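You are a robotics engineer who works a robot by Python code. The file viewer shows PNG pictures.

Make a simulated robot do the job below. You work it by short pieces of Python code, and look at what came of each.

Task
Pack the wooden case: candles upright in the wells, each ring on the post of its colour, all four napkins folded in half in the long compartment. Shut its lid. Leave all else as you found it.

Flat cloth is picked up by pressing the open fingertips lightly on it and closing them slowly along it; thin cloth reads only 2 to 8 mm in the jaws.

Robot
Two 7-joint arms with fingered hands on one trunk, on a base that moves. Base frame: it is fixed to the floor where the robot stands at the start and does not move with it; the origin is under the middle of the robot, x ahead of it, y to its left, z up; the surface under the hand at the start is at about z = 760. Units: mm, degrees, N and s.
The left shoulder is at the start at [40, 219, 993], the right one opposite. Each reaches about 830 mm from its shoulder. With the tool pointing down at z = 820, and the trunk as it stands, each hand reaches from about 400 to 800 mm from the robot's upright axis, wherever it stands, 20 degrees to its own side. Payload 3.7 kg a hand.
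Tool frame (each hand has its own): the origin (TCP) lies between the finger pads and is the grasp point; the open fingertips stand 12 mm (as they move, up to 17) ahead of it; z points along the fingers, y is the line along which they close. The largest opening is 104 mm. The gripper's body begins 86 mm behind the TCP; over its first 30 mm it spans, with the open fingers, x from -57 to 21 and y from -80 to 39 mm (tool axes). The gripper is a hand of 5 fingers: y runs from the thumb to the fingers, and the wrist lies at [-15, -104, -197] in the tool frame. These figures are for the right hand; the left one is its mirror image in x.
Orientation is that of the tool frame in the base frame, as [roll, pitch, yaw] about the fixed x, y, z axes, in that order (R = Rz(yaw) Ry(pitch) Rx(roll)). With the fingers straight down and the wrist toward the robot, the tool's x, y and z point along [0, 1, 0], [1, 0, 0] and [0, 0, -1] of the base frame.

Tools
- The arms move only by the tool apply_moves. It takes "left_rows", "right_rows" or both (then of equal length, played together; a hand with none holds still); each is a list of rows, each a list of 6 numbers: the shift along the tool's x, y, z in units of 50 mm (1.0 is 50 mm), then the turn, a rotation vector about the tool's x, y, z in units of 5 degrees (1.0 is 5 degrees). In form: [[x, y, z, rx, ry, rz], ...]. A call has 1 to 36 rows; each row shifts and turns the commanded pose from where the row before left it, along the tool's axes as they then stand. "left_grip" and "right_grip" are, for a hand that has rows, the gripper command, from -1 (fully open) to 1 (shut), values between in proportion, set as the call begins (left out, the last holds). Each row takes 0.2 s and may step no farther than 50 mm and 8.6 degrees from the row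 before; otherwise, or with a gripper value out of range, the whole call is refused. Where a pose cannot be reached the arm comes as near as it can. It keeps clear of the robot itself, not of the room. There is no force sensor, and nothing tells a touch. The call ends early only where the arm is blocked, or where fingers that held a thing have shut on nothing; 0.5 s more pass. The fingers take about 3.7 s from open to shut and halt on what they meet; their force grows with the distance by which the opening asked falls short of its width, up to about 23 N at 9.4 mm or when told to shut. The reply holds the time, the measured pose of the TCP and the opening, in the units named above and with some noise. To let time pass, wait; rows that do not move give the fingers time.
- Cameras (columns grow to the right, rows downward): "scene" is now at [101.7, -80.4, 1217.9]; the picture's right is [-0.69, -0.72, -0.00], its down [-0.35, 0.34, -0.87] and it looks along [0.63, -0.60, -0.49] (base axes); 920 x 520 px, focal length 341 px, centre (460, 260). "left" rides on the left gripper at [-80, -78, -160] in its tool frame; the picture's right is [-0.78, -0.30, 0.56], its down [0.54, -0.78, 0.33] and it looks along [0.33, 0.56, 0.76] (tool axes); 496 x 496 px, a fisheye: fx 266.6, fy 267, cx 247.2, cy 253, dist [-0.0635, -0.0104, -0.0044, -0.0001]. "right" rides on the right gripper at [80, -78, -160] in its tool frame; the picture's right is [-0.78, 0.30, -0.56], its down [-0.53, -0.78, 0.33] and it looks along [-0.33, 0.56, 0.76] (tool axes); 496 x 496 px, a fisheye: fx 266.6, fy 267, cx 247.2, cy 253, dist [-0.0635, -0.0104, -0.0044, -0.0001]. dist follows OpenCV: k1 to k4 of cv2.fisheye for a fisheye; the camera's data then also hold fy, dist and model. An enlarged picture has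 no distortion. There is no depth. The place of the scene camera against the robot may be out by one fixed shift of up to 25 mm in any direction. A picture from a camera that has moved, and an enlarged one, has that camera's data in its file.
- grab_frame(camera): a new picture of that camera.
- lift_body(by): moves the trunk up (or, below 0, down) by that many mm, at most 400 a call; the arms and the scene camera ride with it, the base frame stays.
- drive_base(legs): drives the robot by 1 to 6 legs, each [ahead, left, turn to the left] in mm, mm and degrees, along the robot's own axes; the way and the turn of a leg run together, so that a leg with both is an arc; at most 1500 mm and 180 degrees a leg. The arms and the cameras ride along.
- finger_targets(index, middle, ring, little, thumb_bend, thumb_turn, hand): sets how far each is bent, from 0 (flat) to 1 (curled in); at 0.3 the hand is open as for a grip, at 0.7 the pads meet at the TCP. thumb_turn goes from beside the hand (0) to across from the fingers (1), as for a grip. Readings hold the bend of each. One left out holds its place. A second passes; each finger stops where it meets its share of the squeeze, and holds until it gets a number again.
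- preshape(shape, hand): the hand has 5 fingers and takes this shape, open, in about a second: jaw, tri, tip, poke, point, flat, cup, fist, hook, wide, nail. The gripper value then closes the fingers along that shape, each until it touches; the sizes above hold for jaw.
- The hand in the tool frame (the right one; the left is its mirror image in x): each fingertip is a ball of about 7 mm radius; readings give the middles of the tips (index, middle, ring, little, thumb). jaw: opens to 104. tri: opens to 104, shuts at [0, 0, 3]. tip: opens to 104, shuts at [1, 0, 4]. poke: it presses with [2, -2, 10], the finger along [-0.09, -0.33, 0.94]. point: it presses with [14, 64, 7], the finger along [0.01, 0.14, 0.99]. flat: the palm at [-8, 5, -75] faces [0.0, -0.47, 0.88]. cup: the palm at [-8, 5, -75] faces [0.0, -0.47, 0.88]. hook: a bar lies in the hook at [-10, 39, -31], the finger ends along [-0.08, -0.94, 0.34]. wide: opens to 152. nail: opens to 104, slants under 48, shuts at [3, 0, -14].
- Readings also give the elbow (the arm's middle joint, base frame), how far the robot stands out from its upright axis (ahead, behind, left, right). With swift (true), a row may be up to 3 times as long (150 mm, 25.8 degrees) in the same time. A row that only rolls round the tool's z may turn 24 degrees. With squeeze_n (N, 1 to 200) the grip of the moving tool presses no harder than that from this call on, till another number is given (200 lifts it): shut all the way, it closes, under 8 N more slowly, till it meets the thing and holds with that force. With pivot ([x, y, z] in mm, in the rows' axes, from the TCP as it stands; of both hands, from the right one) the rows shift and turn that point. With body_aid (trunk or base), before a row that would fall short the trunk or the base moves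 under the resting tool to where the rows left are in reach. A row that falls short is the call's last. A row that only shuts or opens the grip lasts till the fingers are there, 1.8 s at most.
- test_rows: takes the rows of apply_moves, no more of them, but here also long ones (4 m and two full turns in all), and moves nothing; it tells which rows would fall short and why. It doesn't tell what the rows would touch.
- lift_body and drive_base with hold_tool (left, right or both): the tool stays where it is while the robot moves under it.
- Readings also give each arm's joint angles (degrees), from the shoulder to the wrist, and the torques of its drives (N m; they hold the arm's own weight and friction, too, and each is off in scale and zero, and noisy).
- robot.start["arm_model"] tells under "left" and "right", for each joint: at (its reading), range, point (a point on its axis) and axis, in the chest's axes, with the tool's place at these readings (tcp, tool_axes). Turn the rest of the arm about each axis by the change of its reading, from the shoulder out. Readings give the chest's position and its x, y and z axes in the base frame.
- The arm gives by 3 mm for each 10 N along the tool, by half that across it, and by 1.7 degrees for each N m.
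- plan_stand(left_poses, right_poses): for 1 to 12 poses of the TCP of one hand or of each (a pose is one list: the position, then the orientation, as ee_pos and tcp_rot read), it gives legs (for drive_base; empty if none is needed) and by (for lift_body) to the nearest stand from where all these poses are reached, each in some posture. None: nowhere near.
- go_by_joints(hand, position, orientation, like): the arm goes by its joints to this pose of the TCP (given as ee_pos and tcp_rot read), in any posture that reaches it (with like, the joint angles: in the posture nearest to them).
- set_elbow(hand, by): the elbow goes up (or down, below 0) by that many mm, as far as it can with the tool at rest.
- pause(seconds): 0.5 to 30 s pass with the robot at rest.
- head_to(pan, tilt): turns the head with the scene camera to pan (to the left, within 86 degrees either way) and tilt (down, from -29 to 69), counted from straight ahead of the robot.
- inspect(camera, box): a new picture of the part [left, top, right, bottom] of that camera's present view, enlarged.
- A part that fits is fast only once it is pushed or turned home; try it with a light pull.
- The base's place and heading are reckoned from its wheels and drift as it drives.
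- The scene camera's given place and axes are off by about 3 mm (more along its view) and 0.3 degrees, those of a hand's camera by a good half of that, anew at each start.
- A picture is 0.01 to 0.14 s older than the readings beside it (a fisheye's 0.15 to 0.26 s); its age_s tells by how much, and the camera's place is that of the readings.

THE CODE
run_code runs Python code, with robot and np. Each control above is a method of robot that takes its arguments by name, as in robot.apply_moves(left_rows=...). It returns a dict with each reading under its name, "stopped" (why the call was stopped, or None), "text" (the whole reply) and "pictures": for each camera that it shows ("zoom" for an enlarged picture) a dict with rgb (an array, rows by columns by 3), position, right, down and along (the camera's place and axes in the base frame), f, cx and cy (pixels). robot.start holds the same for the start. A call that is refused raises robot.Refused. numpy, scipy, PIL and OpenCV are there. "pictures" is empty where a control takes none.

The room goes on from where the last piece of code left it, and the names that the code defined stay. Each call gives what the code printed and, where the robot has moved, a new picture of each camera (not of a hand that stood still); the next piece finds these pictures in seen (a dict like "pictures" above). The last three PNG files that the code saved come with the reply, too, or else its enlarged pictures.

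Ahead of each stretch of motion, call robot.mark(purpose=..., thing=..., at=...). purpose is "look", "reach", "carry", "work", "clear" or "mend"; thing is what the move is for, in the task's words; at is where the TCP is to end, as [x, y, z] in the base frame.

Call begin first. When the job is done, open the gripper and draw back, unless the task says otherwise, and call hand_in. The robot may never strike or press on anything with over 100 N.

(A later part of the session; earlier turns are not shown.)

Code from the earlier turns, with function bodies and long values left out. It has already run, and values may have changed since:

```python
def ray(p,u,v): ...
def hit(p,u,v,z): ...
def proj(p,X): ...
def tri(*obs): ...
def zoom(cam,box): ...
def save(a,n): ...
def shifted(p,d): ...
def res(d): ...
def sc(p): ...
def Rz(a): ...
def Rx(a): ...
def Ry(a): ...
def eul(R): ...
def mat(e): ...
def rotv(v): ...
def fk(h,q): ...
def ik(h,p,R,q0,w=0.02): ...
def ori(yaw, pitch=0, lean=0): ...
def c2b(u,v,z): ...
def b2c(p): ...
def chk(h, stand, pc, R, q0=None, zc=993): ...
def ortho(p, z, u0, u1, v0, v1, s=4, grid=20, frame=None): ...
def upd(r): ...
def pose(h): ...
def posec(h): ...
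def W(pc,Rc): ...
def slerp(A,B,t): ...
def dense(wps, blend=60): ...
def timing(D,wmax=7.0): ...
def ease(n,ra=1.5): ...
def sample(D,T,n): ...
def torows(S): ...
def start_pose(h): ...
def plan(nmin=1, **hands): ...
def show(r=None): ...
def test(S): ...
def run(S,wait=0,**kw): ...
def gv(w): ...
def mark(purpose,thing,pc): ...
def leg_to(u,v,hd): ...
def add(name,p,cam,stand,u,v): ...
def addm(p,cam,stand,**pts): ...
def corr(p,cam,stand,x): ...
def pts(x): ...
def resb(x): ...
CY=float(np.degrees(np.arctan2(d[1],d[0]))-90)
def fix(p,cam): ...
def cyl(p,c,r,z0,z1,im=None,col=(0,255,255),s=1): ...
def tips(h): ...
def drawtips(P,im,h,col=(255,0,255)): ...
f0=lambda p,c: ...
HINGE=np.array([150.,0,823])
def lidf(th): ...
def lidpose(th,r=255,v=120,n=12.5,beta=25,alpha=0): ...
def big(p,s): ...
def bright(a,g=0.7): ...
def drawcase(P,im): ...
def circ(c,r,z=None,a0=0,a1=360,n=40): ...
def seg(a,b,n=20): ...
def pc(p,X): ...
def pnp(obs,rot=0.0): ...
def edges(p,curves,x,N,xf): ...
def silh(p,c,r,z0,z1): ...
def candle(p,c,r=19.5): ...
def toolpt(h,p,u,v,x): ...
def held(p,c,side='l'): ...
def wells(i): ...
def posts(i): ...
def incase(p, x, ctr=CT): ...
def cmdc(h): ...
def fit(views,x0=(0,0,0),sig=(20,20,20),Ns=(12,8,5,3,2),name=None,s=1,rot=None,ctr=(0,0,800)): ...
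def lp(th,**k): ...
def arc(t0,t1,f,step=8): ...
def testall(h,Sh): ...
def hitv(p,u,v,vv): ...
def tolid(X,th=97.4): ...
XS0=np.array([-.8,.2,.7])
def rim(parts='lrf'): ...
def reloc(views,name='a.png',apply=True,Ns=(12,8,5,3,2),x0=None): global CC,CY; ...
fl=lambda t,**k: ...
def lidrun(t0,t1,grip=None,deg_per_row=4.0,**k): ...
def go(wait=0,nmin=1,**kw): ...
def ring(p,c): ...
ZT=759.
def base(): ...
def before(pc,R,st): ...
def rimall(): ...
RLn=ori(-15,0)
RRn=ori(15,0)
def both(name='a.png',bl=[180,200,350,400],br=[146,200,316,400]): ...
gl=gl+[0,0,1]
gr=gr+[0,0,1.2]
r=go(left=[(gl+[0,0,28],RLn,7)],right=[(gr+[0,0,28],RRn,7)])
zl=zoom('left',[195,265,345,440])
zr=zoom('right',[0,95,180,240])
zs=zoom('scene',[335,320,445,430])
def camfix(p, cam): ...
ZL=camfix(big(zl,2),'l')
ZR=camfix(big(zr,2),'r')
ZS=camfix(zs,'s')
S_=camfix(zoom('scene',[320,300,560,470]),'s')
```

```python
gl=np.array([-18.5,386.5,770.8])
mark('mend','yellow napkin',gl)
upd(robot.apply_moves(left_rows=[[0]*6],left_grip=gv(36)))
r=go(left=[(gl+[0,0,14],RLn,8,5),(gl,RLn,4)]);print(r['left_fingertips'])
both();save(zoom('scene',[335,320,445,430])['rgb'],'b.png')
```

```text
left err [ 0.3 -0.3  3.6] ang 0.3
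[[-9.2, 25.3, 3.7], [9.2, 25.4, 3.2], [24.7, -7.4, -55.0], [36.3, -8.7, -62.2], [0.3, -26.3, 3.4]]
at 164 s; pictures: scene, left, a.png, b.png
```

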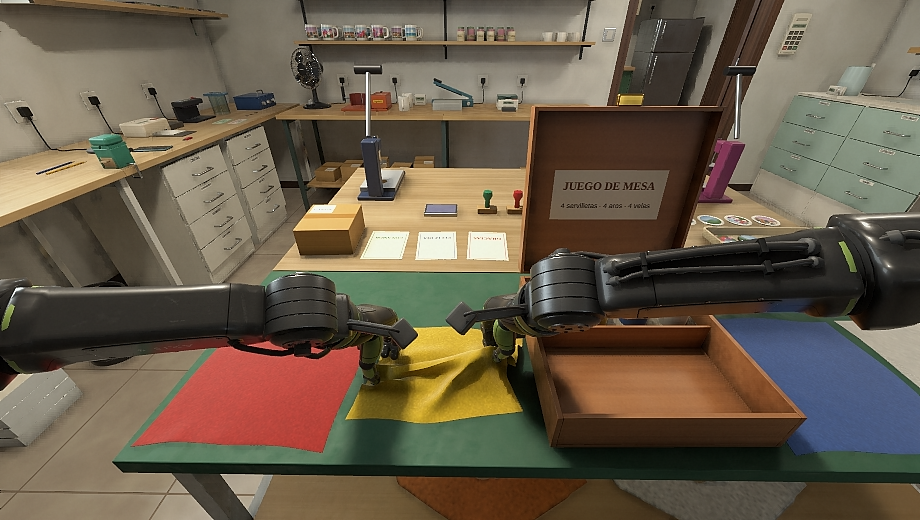

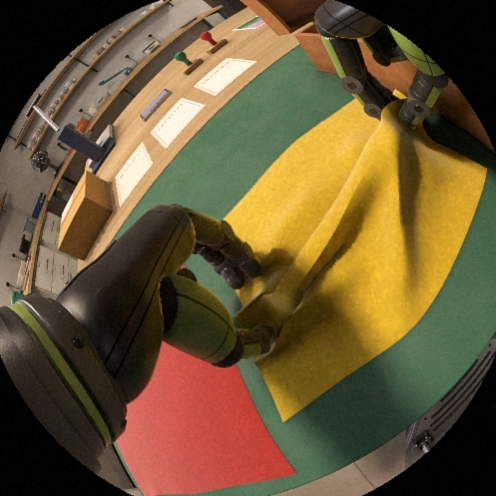

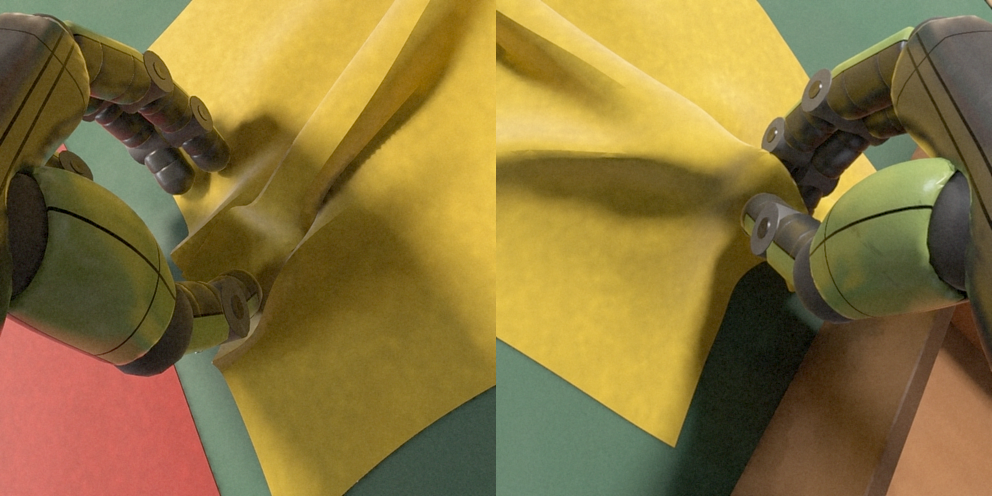

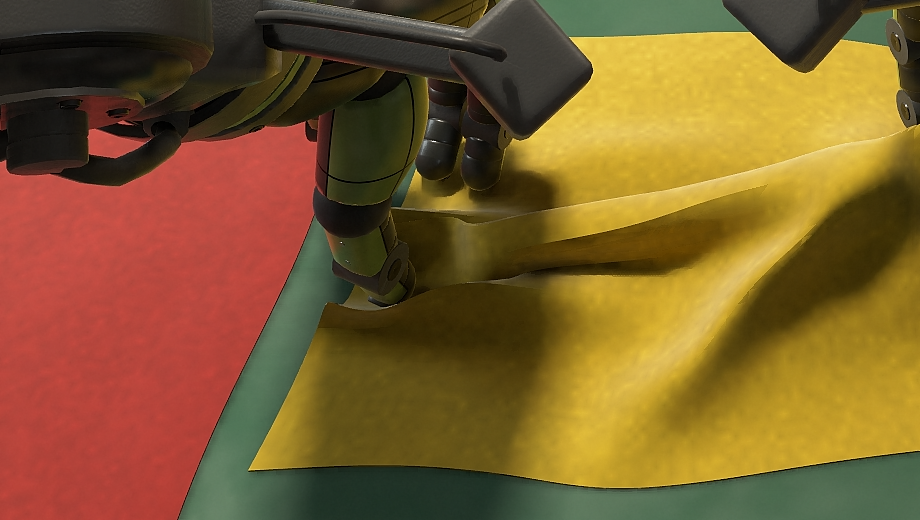

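```python
mark('work','yellow napkin',gl)
r=upd(robot.apply_moves(left_rows=[[0]*6],left_grip=1,squeeze_n=16));show()
print(r['left_fingertips'],r['right_fingertips']);both();save(zoom('scene',[335,320,445,430])['rgb'],'b.png')
```

```text
left [-17.8 385.9 772.4] z [0.0, -0.0, -1.0] w 13.6 q [100.0, 42.0, -107.0, 114.0, -122.0, 60.0, -112.0] el [-235.  690. 1029.]
right [-22.  207.6 800.8] z [-0.0, 0.0, -1.0] w 5.6 q [111.0, 32.0, -114.0, 112.0, 65.0, -57.0, 76.0] el [-216.  -98. 1085.]
t 165.5 base [-519.9  272.9] 0.1 chest z 990.5
[[-7.9, 10.8, 2.8], [9.5, 4.0, 0.8], [25.3, -6.7, -61.5], [36.3, -7.2, -65.8], [-2.4, -6.1, -1.4]] [[8.8, 14.5, 4.1], [-6.2, 6.1, 3.0], [-24.6, -5.2, -65.1], [-36.2, -6.1, -70.1], [5.1, -1.0, 0.2]]
at 166 s; pictures: scene, left, a.png, b.png
```

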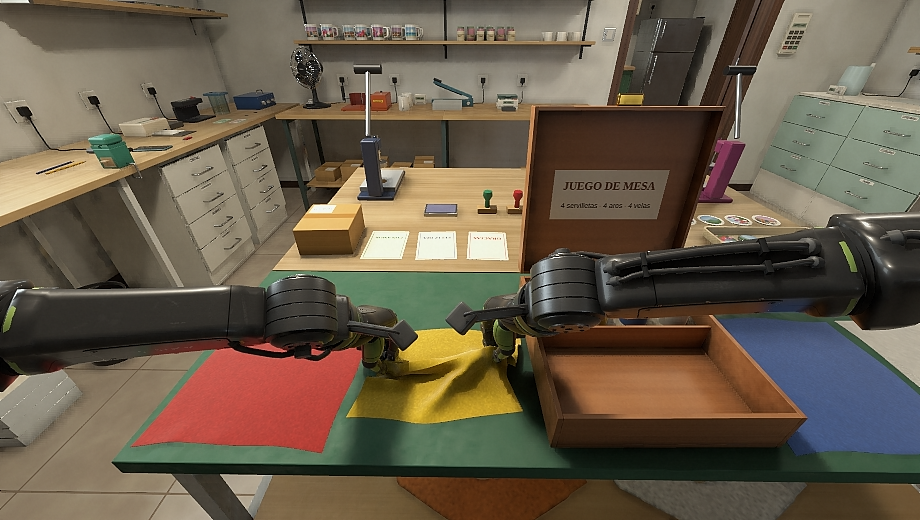

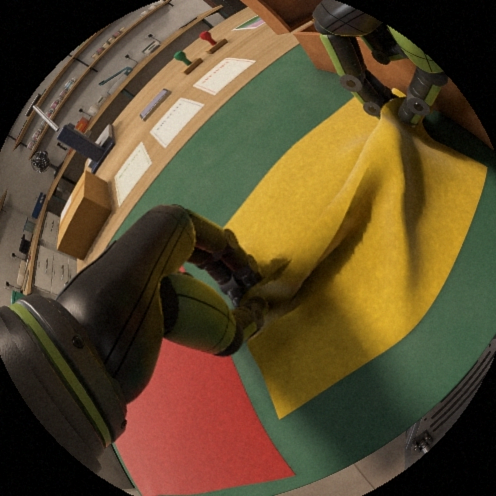

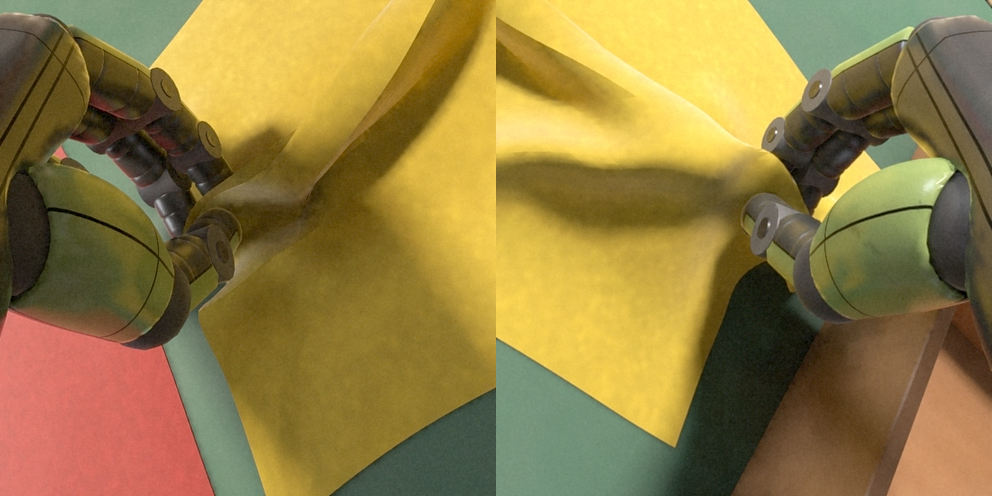

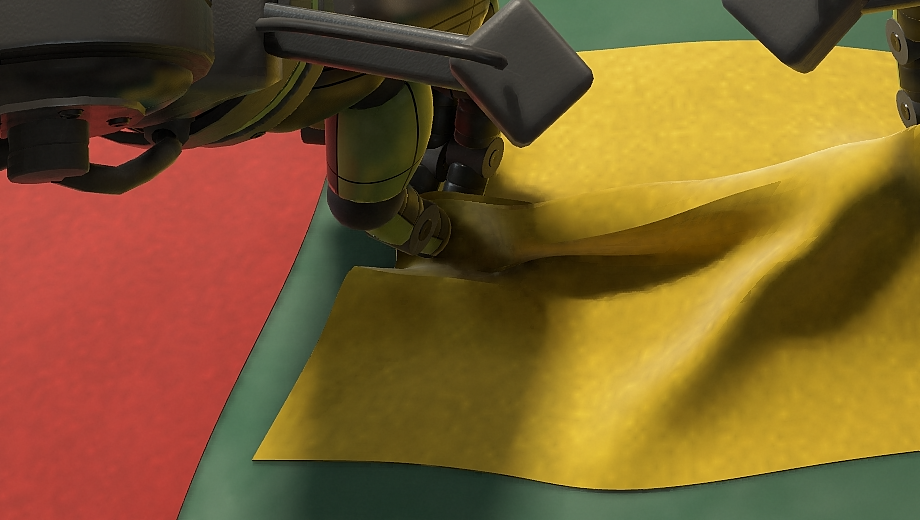

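```python
pl=np.array([-45,388,955.]);pr=np.array([-46,206,955.])
mark('carry','yellow napkin',pl)
r=go(left=[(gl+[0,0,45],RLn,9,20),(pl,RLn,18)],right=[(cmdc('right')[0]+[0,0,17],RRn,3.5,8),(pr,RRn,18)]);show()
print(r['left_fingertips'],r['right_fingertips']);save(zoom('scene',[310,200,590,420])['rgb'],'b.png')
```

```text
left err [-0.   0.3  0. ] ang 0.2
right err [-0.4 -0.6 -0.6] ang 0.2
left [-45.  388.3 955. ] z [-0.0, -0.0, -1.0] w 2.8 q [120.0, 43.0, -95.0, 111.0, -94.0, 75.0, -124.0] el [-266.  693. 1111.]
right [-46.4 205.4 954.4] z [-0.0, -0.0, -1.0] w 5.6 q [127.0, 34.0, -104.0, 109.0, 89.0, -68.0, 62.0] el [-258. -108. 1154.]
t 169.3 base [-519.9  272.9] 0.1 chest z 990.5
[[-9.5, 8.9, 3.5], [12.4, -2.0, 2.0], [24.9, -4.1, -64.6], [35.9, -5.5, -69.9], [-4.4, -4.6, 0.8]] [[8.8, 14.5, 4.1], [-6.2, 6.1, 3.0], [-24.6, -5.2, -65.1], [-36.2, -6.1, -70.1], [5.1, -1.0, 0.2]]
at 170 s; pictures: scene, right, left, b.png
```

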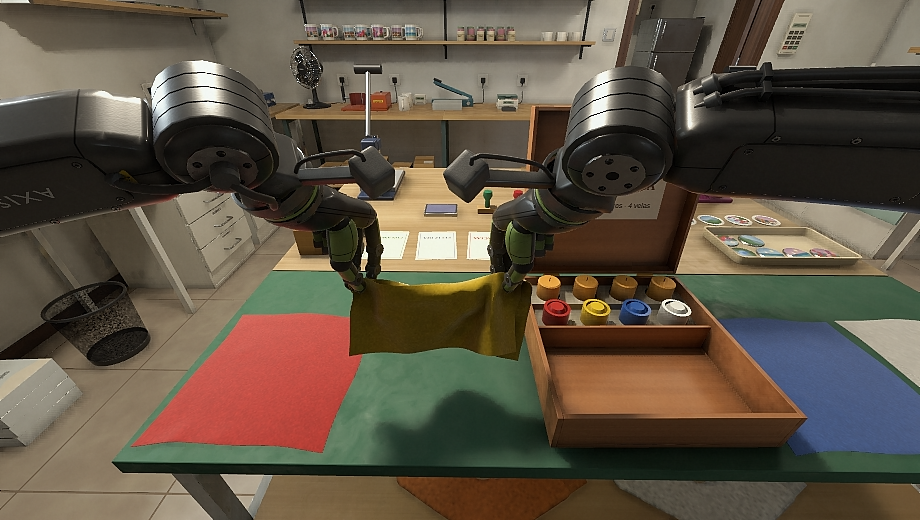

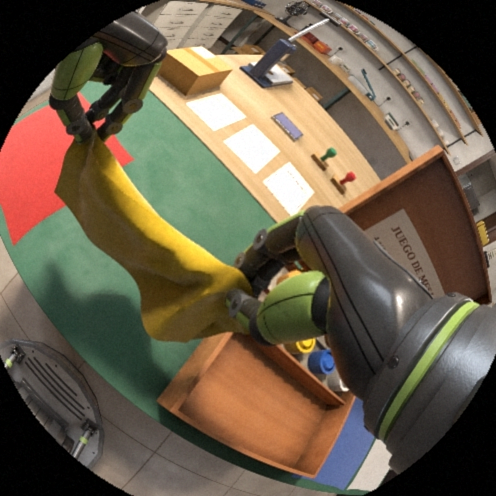

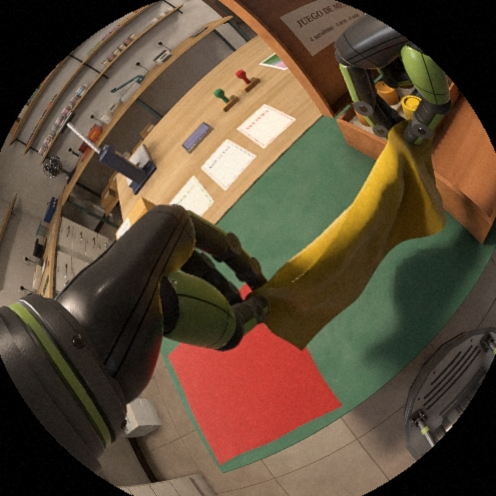

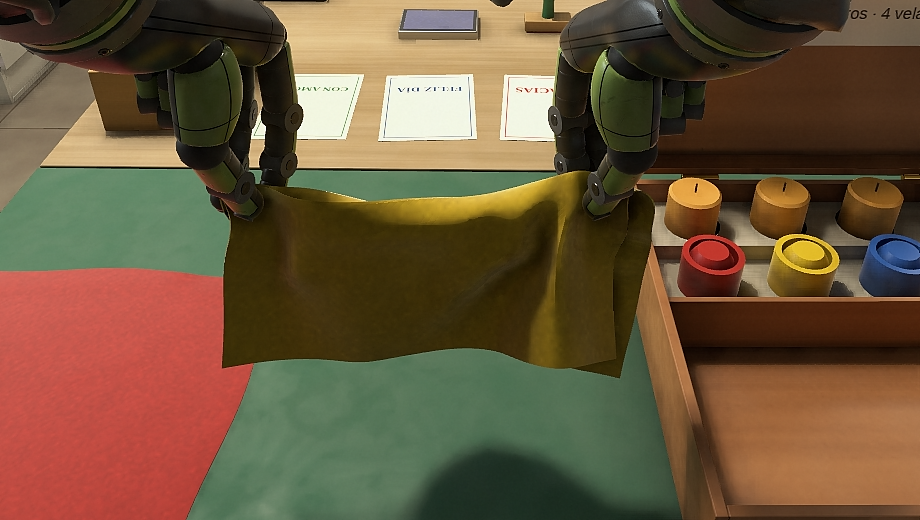

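```python
ZS=camfix(zoom('scene',[310,200,590,420]),'s')
zl=zoom('left',[240,100,470,370]);zr=zoom('right',[30,110,270,370])
ZL=camfix(big(zl,2),'l');ZR=camfix(big(zr,2),'r')
save(bright(ZL['rgb'],.6),'a.png');save(bright(ZR['rgb'],.6),'b.png');save(bright(ZS['rgb'],.6),'c.png')
```

```text
at 170 s; pictures: a.png, b.png, c.png
```

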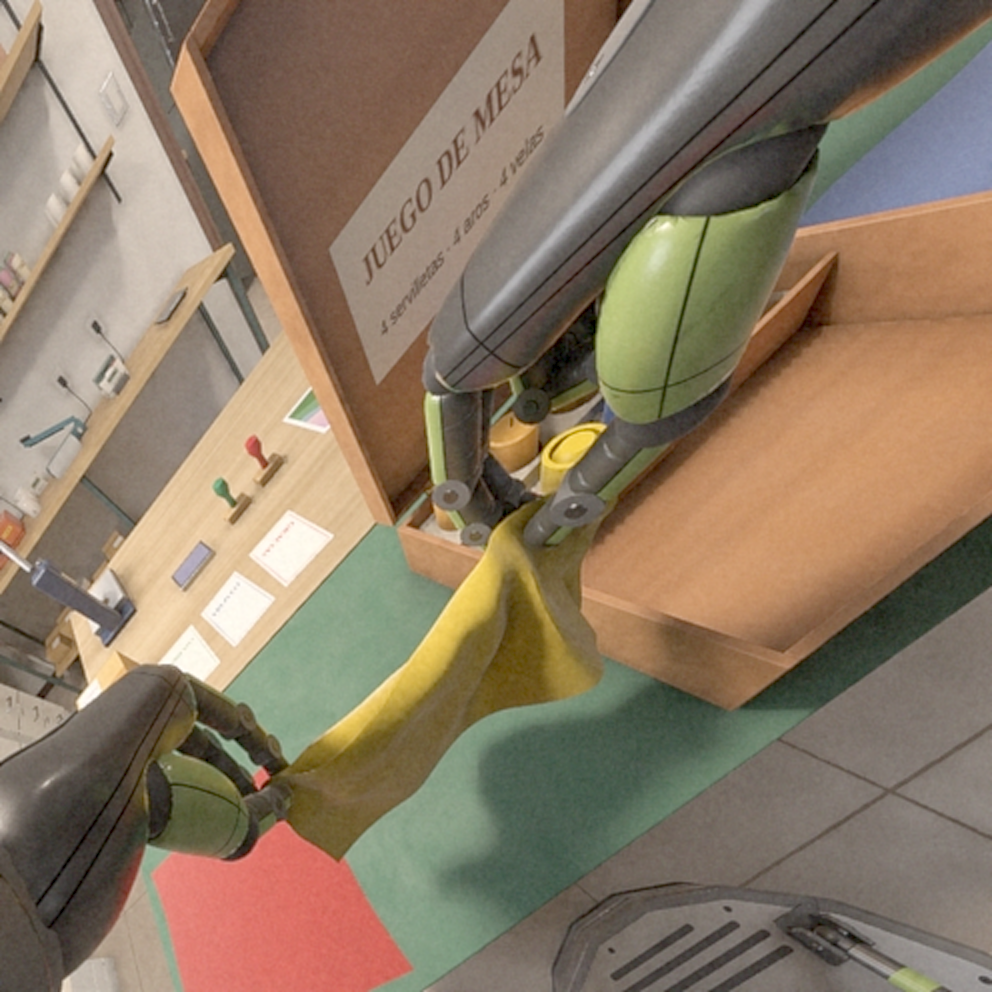

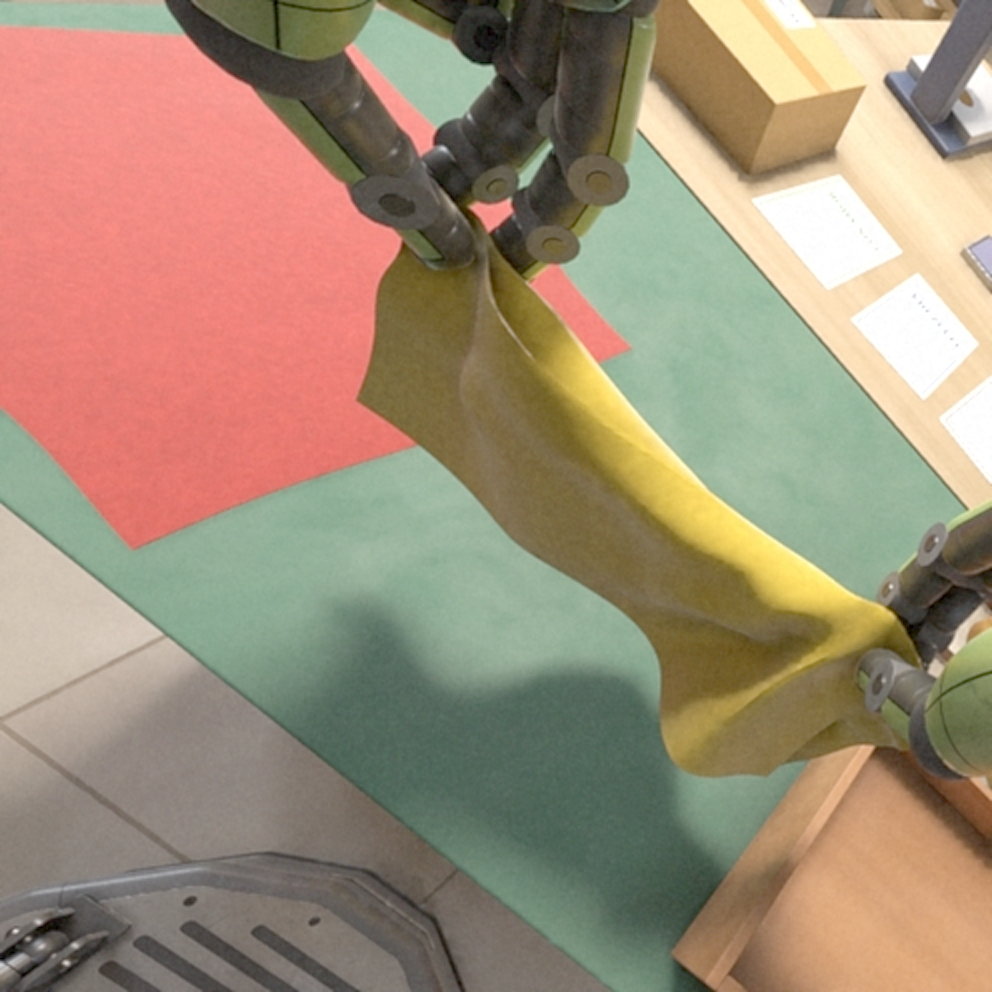

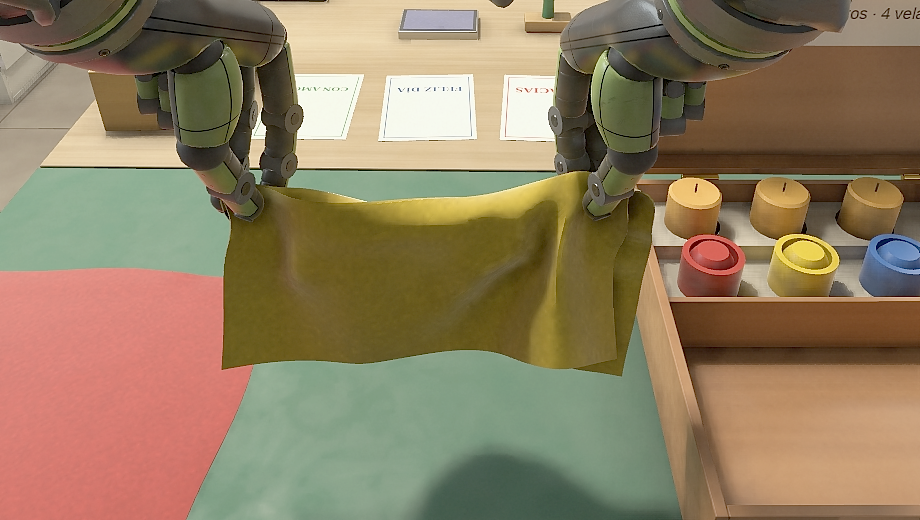

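```python
for n,o in dict(nearL=[(ZL,339,862),(ZR,358,399),(ZS,222,369)],nearR=[(ZR,768,775),(ZS,615,360)],bulge=[(ZL,601,678),(ZR,682,768),(ZS,560,368)],topR=[(ZL,508,515),(ZR,880,603),(ZS,583,172)]).items():
    X,e=tri(*o);print(n,b2c(X),e)
def hitu(p,u,v,uu):
    o,d=ray(p,u,v);o=b2c(o);d=Rz(-CY)@d;return o+d*(uu-o[0])/d[0]
for uu in(-60,-50,-40): print(uu,hitu(ZS,621,376,uu),hitu(ZS,654,205,uu),hitu(ZS,232,220,uu))
```

```text
nearL [-75.8 412.  848.8] [0.4, 0.6, 0.8]
nearR [-78.8 193.2 860.5] [1.0, 1.0]
bulge [-104.6  226.4  884. ] [1.0, 1.0, 1.7]
topR [-47.2 219.9 965.5] [1.8, 5.5, 4.1]
-60 [-60.  184.8 825.5] [-60.  180.3 952.6] [-60.  395.7 942.7]
-50 [-50.  182.2 814. ] [-50.  177.6 945. ] [-50.  399.6 934.7]
-40 [-40.  179.6 802.5] [-40.  174.9 937.4] [-40.  403.5 926.8]
at 170 s; pictures: none, as the robot has not moved
```

```python
oL=np.array([4,-1.5,5.5]);oR=np.array([6,3.5,4.5])
def pair(way,vl,vr,yl=-15,yr=15):
    # way: (u, v of the napkin's middle, z, pitch, speed[, blend]) in the case's frame
    return dict(left=[(np.array([w[0],w[1]+vl,w[2]])+oL,ori(yl,w[3]),*w[4:]) for w in way],right=[(np.array([w[0],w[1]+vr,w[2]])+oR,ori(yr,w[3]),*w[4:]) for w in way])
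VL,VR=96,-95
mark('carry','yellow napkin',(-146,VL,910))
r=go(**pair([(-135,170,958,0,28,70),(-158,0,950,0,28,30),(-152,0,905,0,18)],VL,VR));show()
save(zoom('scene',[500,250,860,500])['rgb'],'b.png')
```

```text
left err [ 0.5 -0.2  0.6] ang 0.3
right err [-0.4 -0.5 -1.1] ang 0.1
left [-147.5   94.3  911.1] z [-0.0, 0.0, -1.0] w 2.8 q [120.0, -8.0, -93.0, 96.0, -98.0, 80.0, -88.0] el [-210.  428. 1146.]
right [-146.4  -92.   908.4] z [-0.0, -0.0, -1.0] w 5.6 q [130.0, 93.0, -103.0, 124.0, 92.0, -78.0, 18.0] el [-476. -266.  989.]
t 174.5 base [-519.9  272.9] 0.1 chest z 990.6
at 175 s; pictures: scene, right, left, b.png
```

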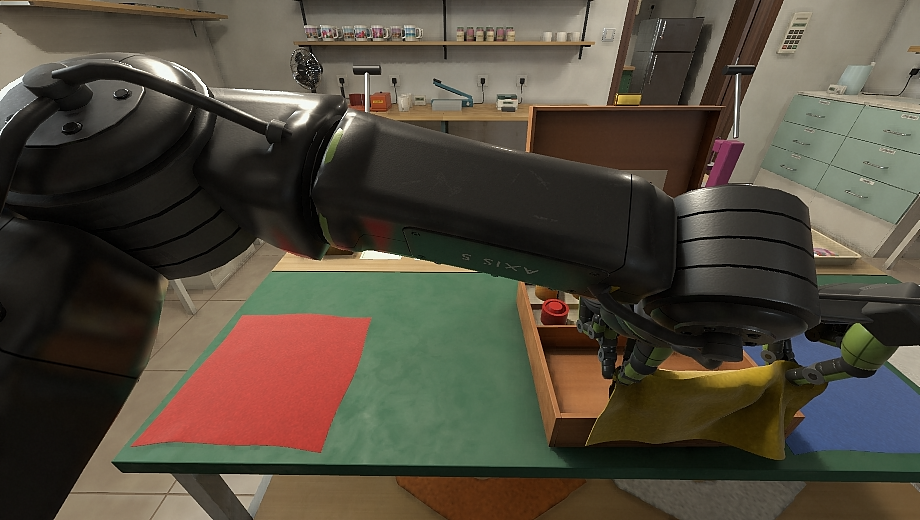

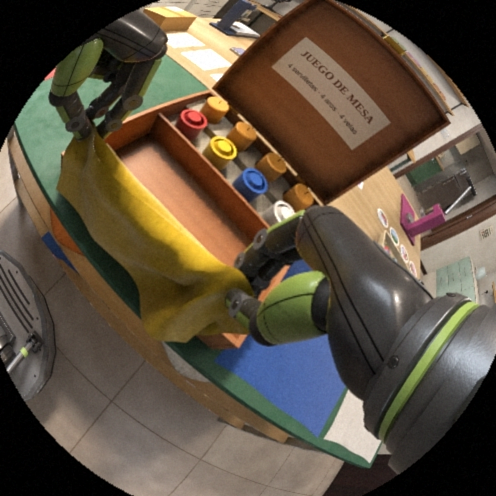

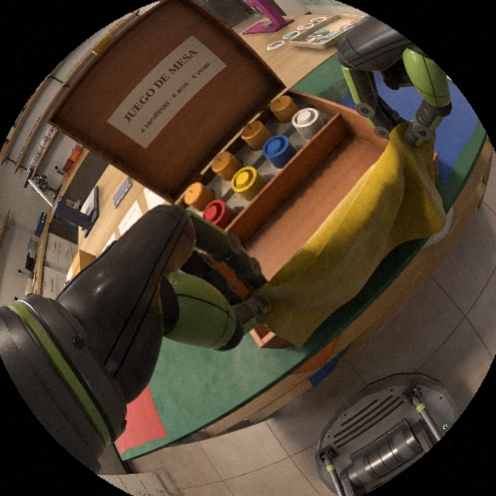

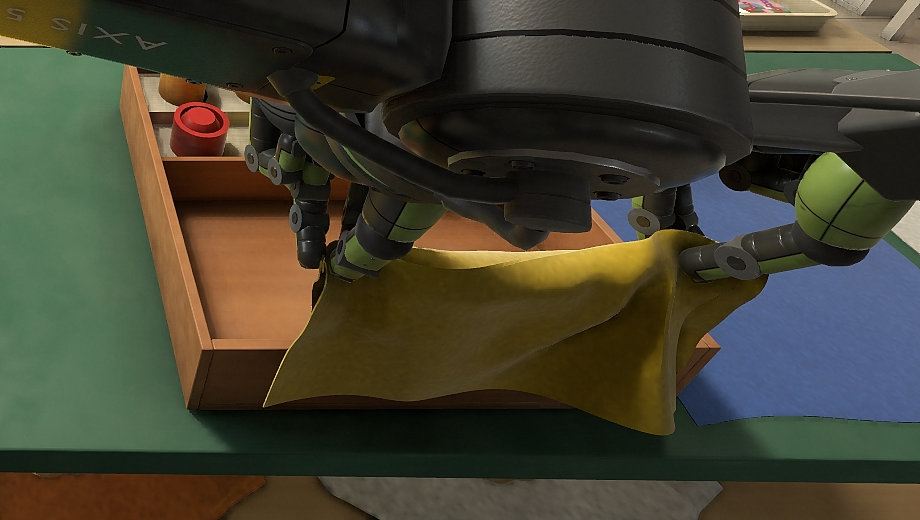

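```python
mark('carry','yellow napkin',(-20,VL,798))
r=go(**pair([(-105,0,868,-3,16,25),(-58,0,818,-9,14,20),(-24,0,793,-12,10)],VL,VR));show()
both(bl=[230,130,470,400],br=[26,130,266,400]);save(zoom('scene',[510,290,830,470])['rgb'],'b.png')
```

```text
left err [-0.4  0.4  0.1] ang 0.3
right err [-2.4 -0.   1.8] ang 0.7
left [-20.4  94.9 798.6] z [-0.2, 0.05, -0.98] w 2.8 q [96.0, -12.0, -93.0, 62.0, -105.0, 76.0, -118.0] el [-175.  404. 1019.]
right [-20.4 -91.5 799.3] z [-0.19, -0.05, -0.98] w 3.4 q [115.0, 67.0, -118.0, 96.0, 93.0, -59.0, 13.0] el [-348. -232. 1042.]
t 178.2 base [-520.1  272.8] 0.0 chest z 989.8
at 178 s; pictures: scene, right, left, a.png, b.png
```

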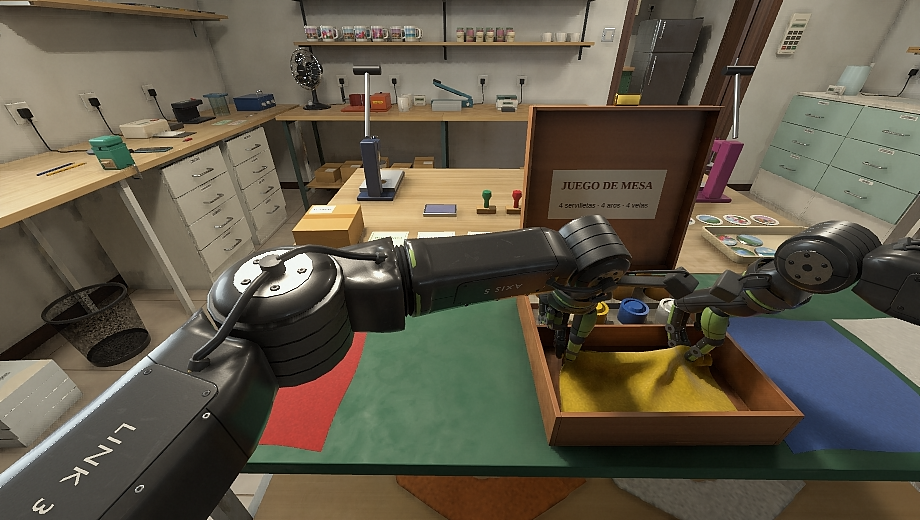

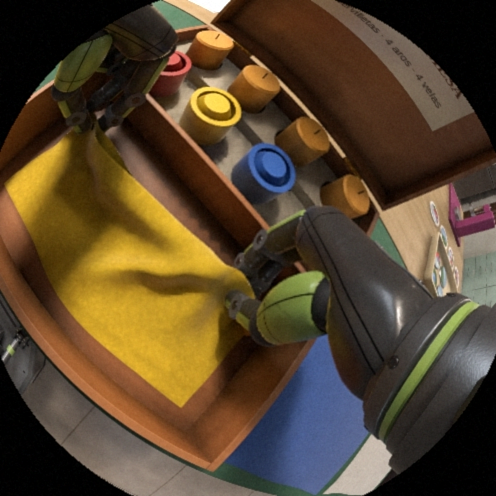

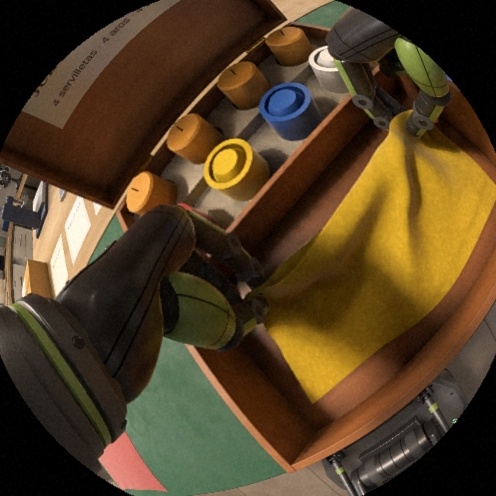

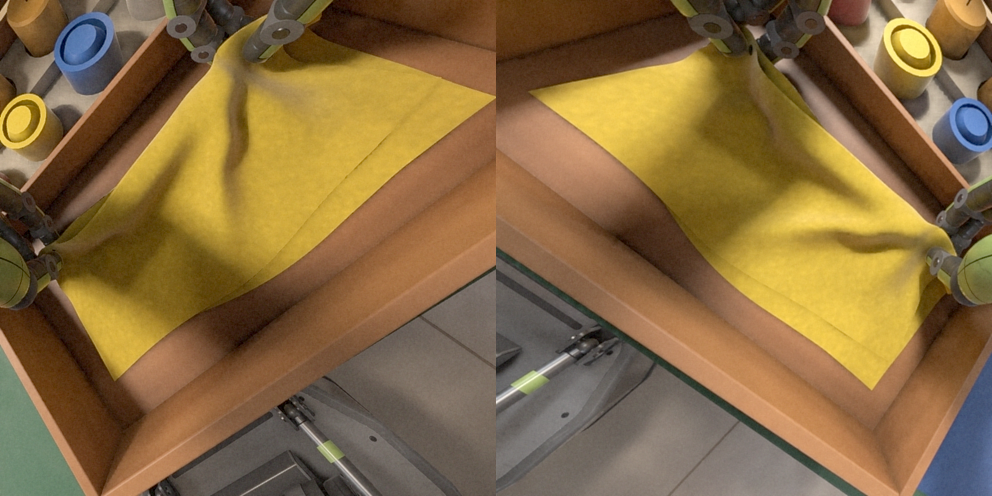

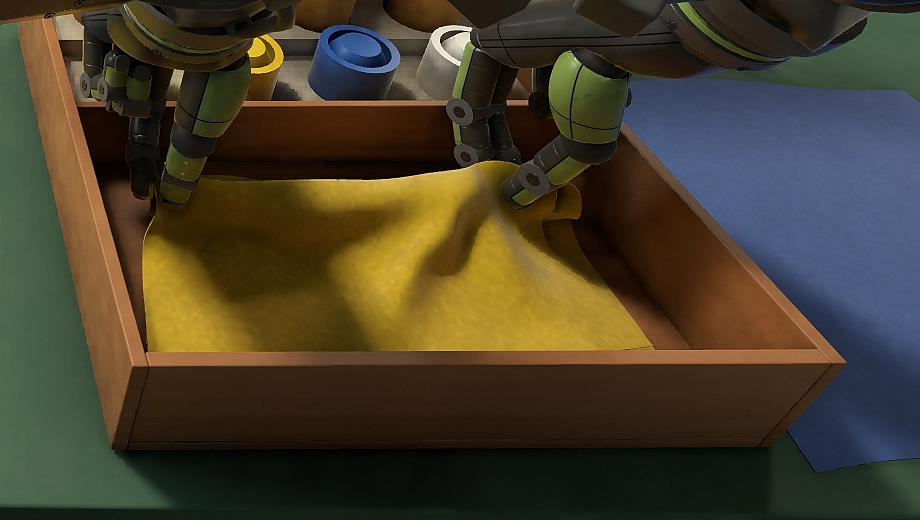

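```python
sa=zoom('scene',[510,290,830,470]);P=fix(sa,'s')
x,e=fit([(P,posts([2])+rim('lf')+[seg((-147,-140,822),(-147,140,822)),seg((-140,-149.6,822),(0,-149.6,822)),seg((23.5,-40,808.5),(23.5,50,808.5))])],XS0,sig=(15,15,1),rot=(.15,.15,1.5),ctr=(0,0,820),name='c.png');print(x,e)
zl=camfix(zoom('left',[230,100,496,420]),'l');zr=camfix(zoom('right',[0,100,266,420]),'r')
save(np.hstack([bright(ortho(zl,768,-150,30,-150,150,3)),bright(ortho(zr,768,-150,30,-150,150,3))]),'a.png')
zz=zoom('right',[60,90,170,200]);save(bright(big(zz,2)['rgb'],.6),'b.png')
```

```text
[-0.1 -0.2  0.5  0.   0.1  0.1] 0.62
at 178 s; pictures: c.png, a.png, b.png
```

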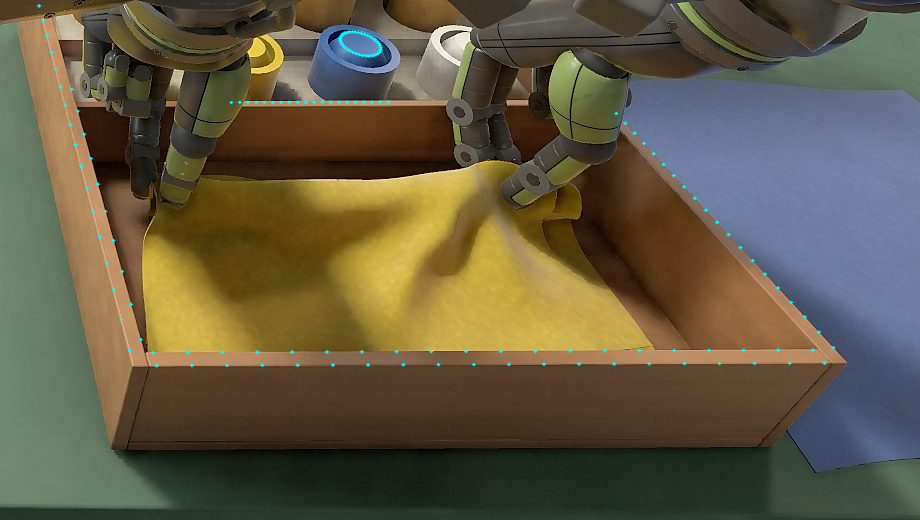

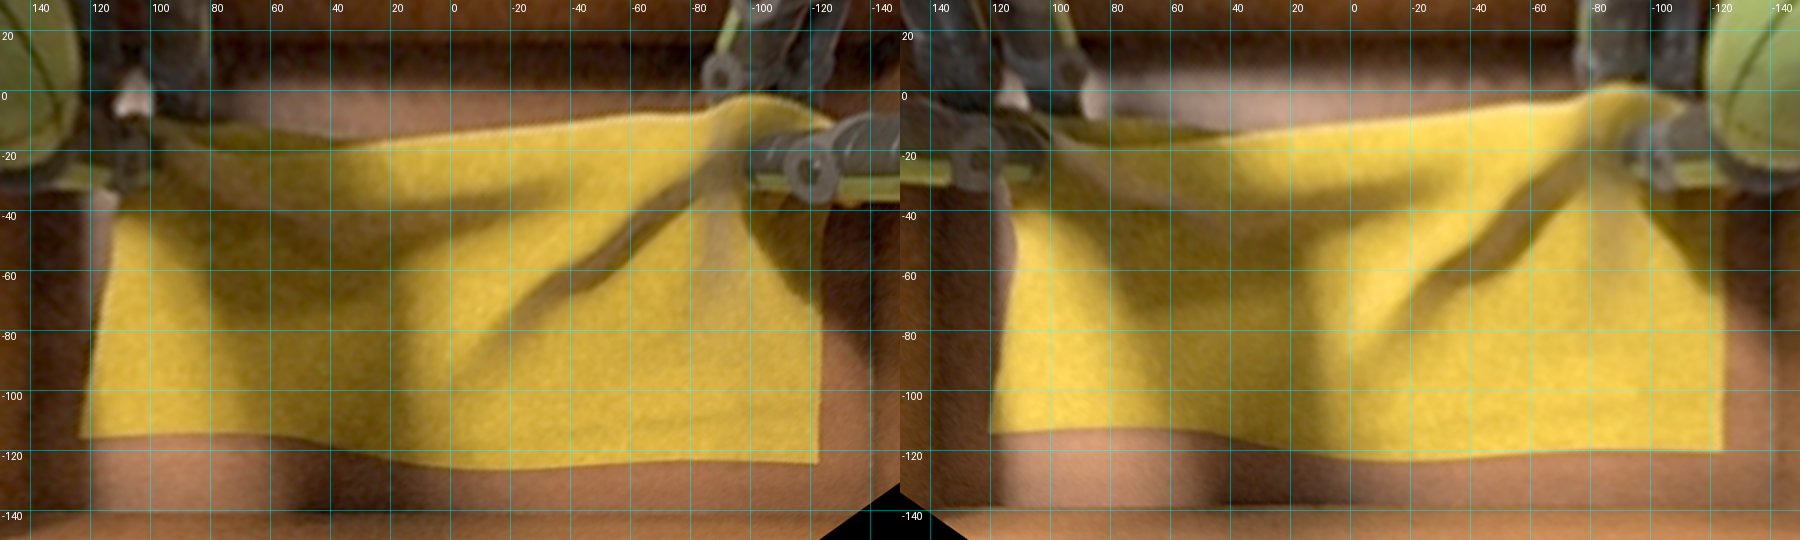

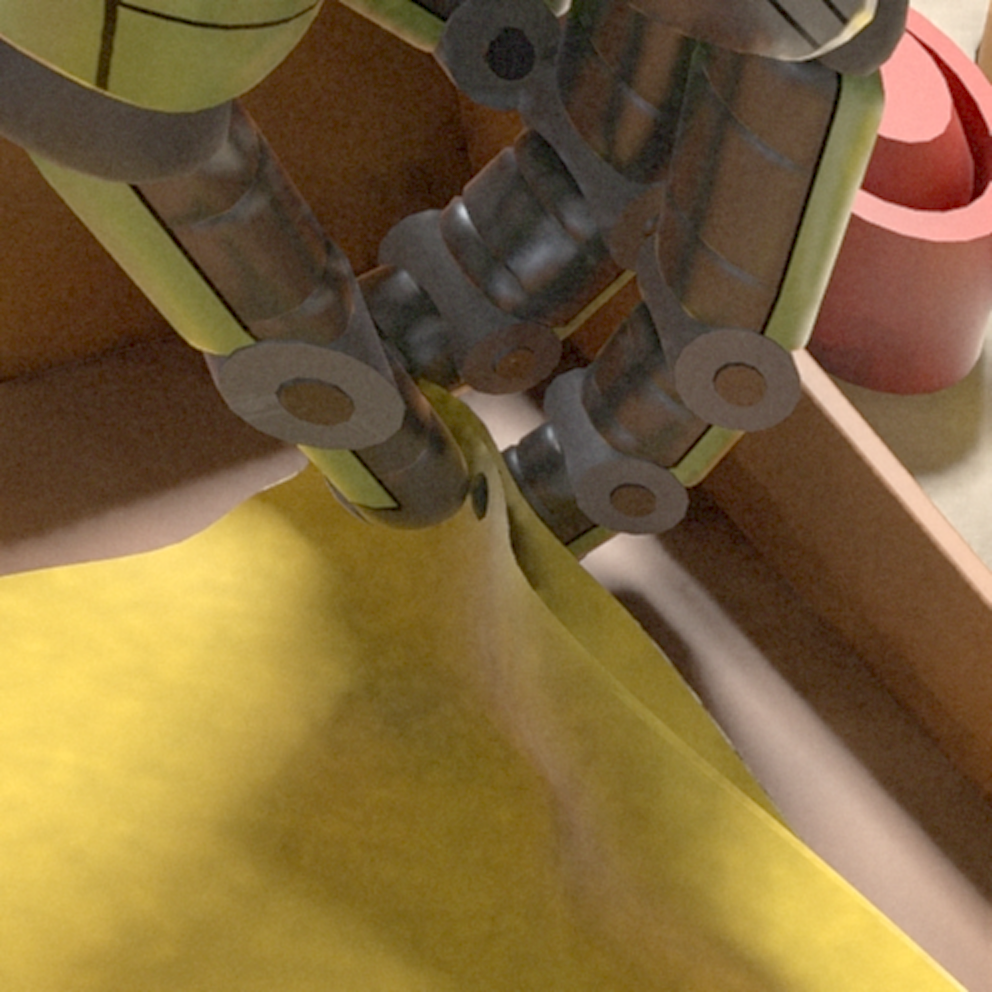

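```python
mark('clear','yellow napkin',(-24,VL,870))
r=go(**pair([(-28,0,797,-5,3)],VL,VR),nmin=4,left_grip=gv(22),right_grip=gv(22))
VN=dict(yl=-10,yr=18)
mark('reach','red napkin',(-18,650,830))
w=pair([(-26,0,872,0,16,30),(-26,300,885,0,45,60),(-23,560,860,0,45,30),(-23,560,812,0,20)],90,-90,**VN)
w['left'][0]=(w['left'][0][0]+[0,6,0],ori(-15),16,30);w['right'][0]=(w['right'][0][0]+[0,-5,0],ori(15),16,30)
r=go(**w);show()
save(zoom('scene',[510,290,830,470])['rgb'],'b.png')
```

```text
left err [-0.2 -0.2  1. ] ang 0.3
right err [-1.7 -0.7 -0.9] ang 0.4
left err [ 1.  -0.1  0.4] ang 0.2
right err [-0.5 -0.6 -0.9] ang 0.2
left [-18.  648.4 817.9] z [-0.0, 0.0, -1.0] w 22.6 q [96.0, 77.0, -92.0, 104.0, -100.0, 58.0, -159.0] el [-389.  795. 1000.]
right [-17.5 472.9 815.6] z [-0.0, -0.0, -1.0] w 22.6 q [97.0, -12.0, -94.0, 70.0, 64.0, -72.0, 70.0] el [-175.  138. 1026.]
t 184.9 base [-519.9  272.9] 0.1 chest z 990.2
at 185 s; pictures: scene, right, left, b.png
```

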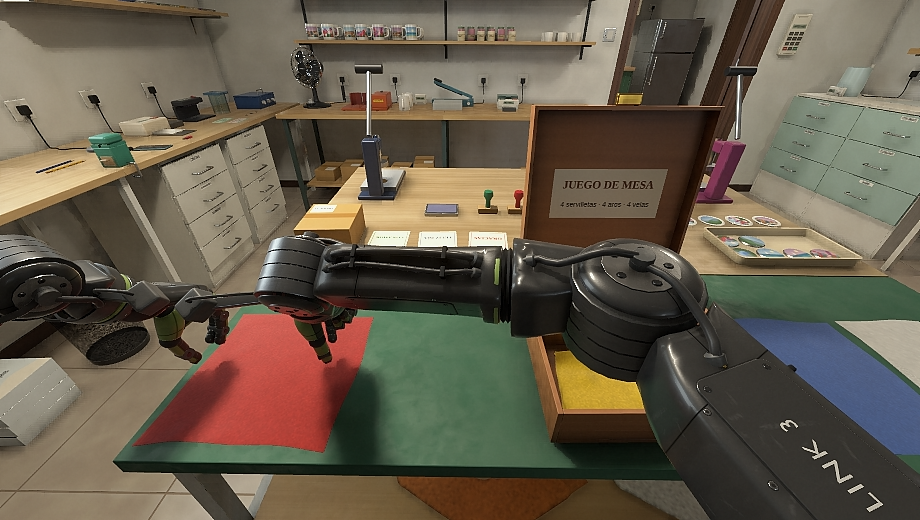

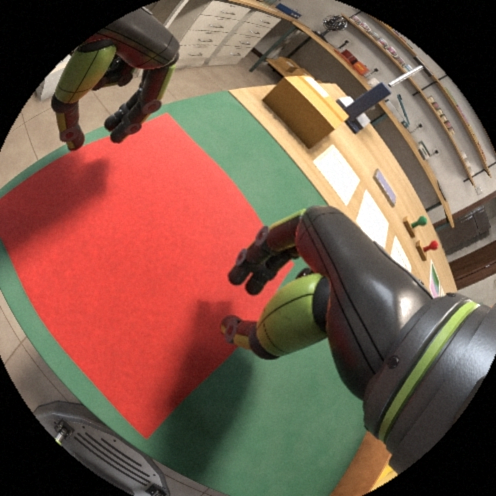

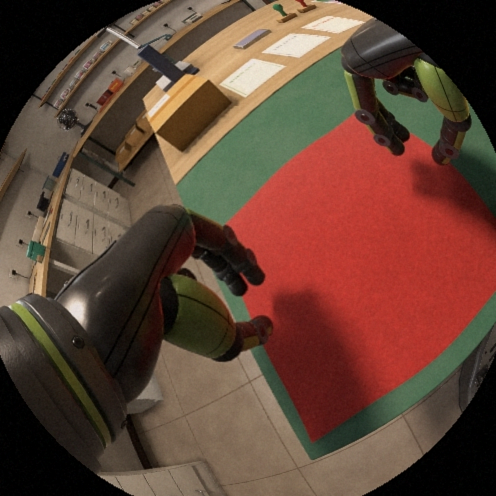

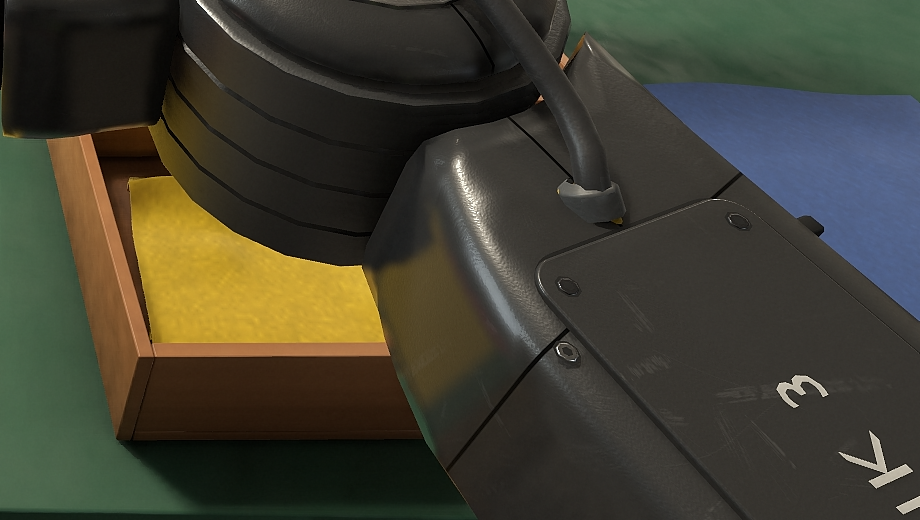

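```python
sa=zoom('scene',[500,330,660,460]);P=fix(sa,'s');sb_=zoom('scene',[500,85,750,240]);Q=fix(sb_,'s')
def lidedges(th=97.4):
    er,ev,en=lidf(th);f=lambda r,v,n:HINGE+er*r+ev*v+en*n
    return [seg(f(130,149.6,0),f(285,149.6,0),12),seg(f(130,-149.6,0),f(285,-149.6,0),12)]
x=reloc([(P,[seg((-140,149.6,822),(0,149.6,822)),seg((-135,143.6,822),(0,143.6,822),10),seg((-141,50,822),(-141,140,822)),seg((-147,50,822),(-147,140,822))]),(Q,lidedges())],x0=[5,0,.7],Ns=(10,6,4,3,2),apply=False)
Pn=fix(zoom('scene',[100,290,400,490]),'s');save(ortho(Pn,ZT+.7,-180,130,410,720,2,grid=20),'b.png')
zl=zoom('left',[180,90,496,470]);zr=zoom('right',[0,90,316,470])
save(np.hstack([ortho(seen['left'],766,-180,130,410,720,2),ortho(seen['right'],764,-180,130,410,720,2)]),'c.png');show()
```

```text
reloc [5.78, 1.2, 1.04, 0.0, -0.02, 0.17] 0.38
left [-18.  648.4 817.9] z [-0.0, 0.0, -1.0] w 22.6 q [96.0, 77.0, -92.0, 104.0, -100.0, 58.0, -159.0] el [-389.  795. 1000.]
right [-17.5 472.9 815.6] z [-0.0, -0.0, -1.0] w 22.6 q [97.0, -12.0, -94.0, 70.0, 64.0, -72.0, 70.0] el [-175.  138. 1026.]
t 184.9 base [-519.9  272.9] 0.1 chest z 990.2
at 185 s; pictures: a.png, b.png, c.png
```

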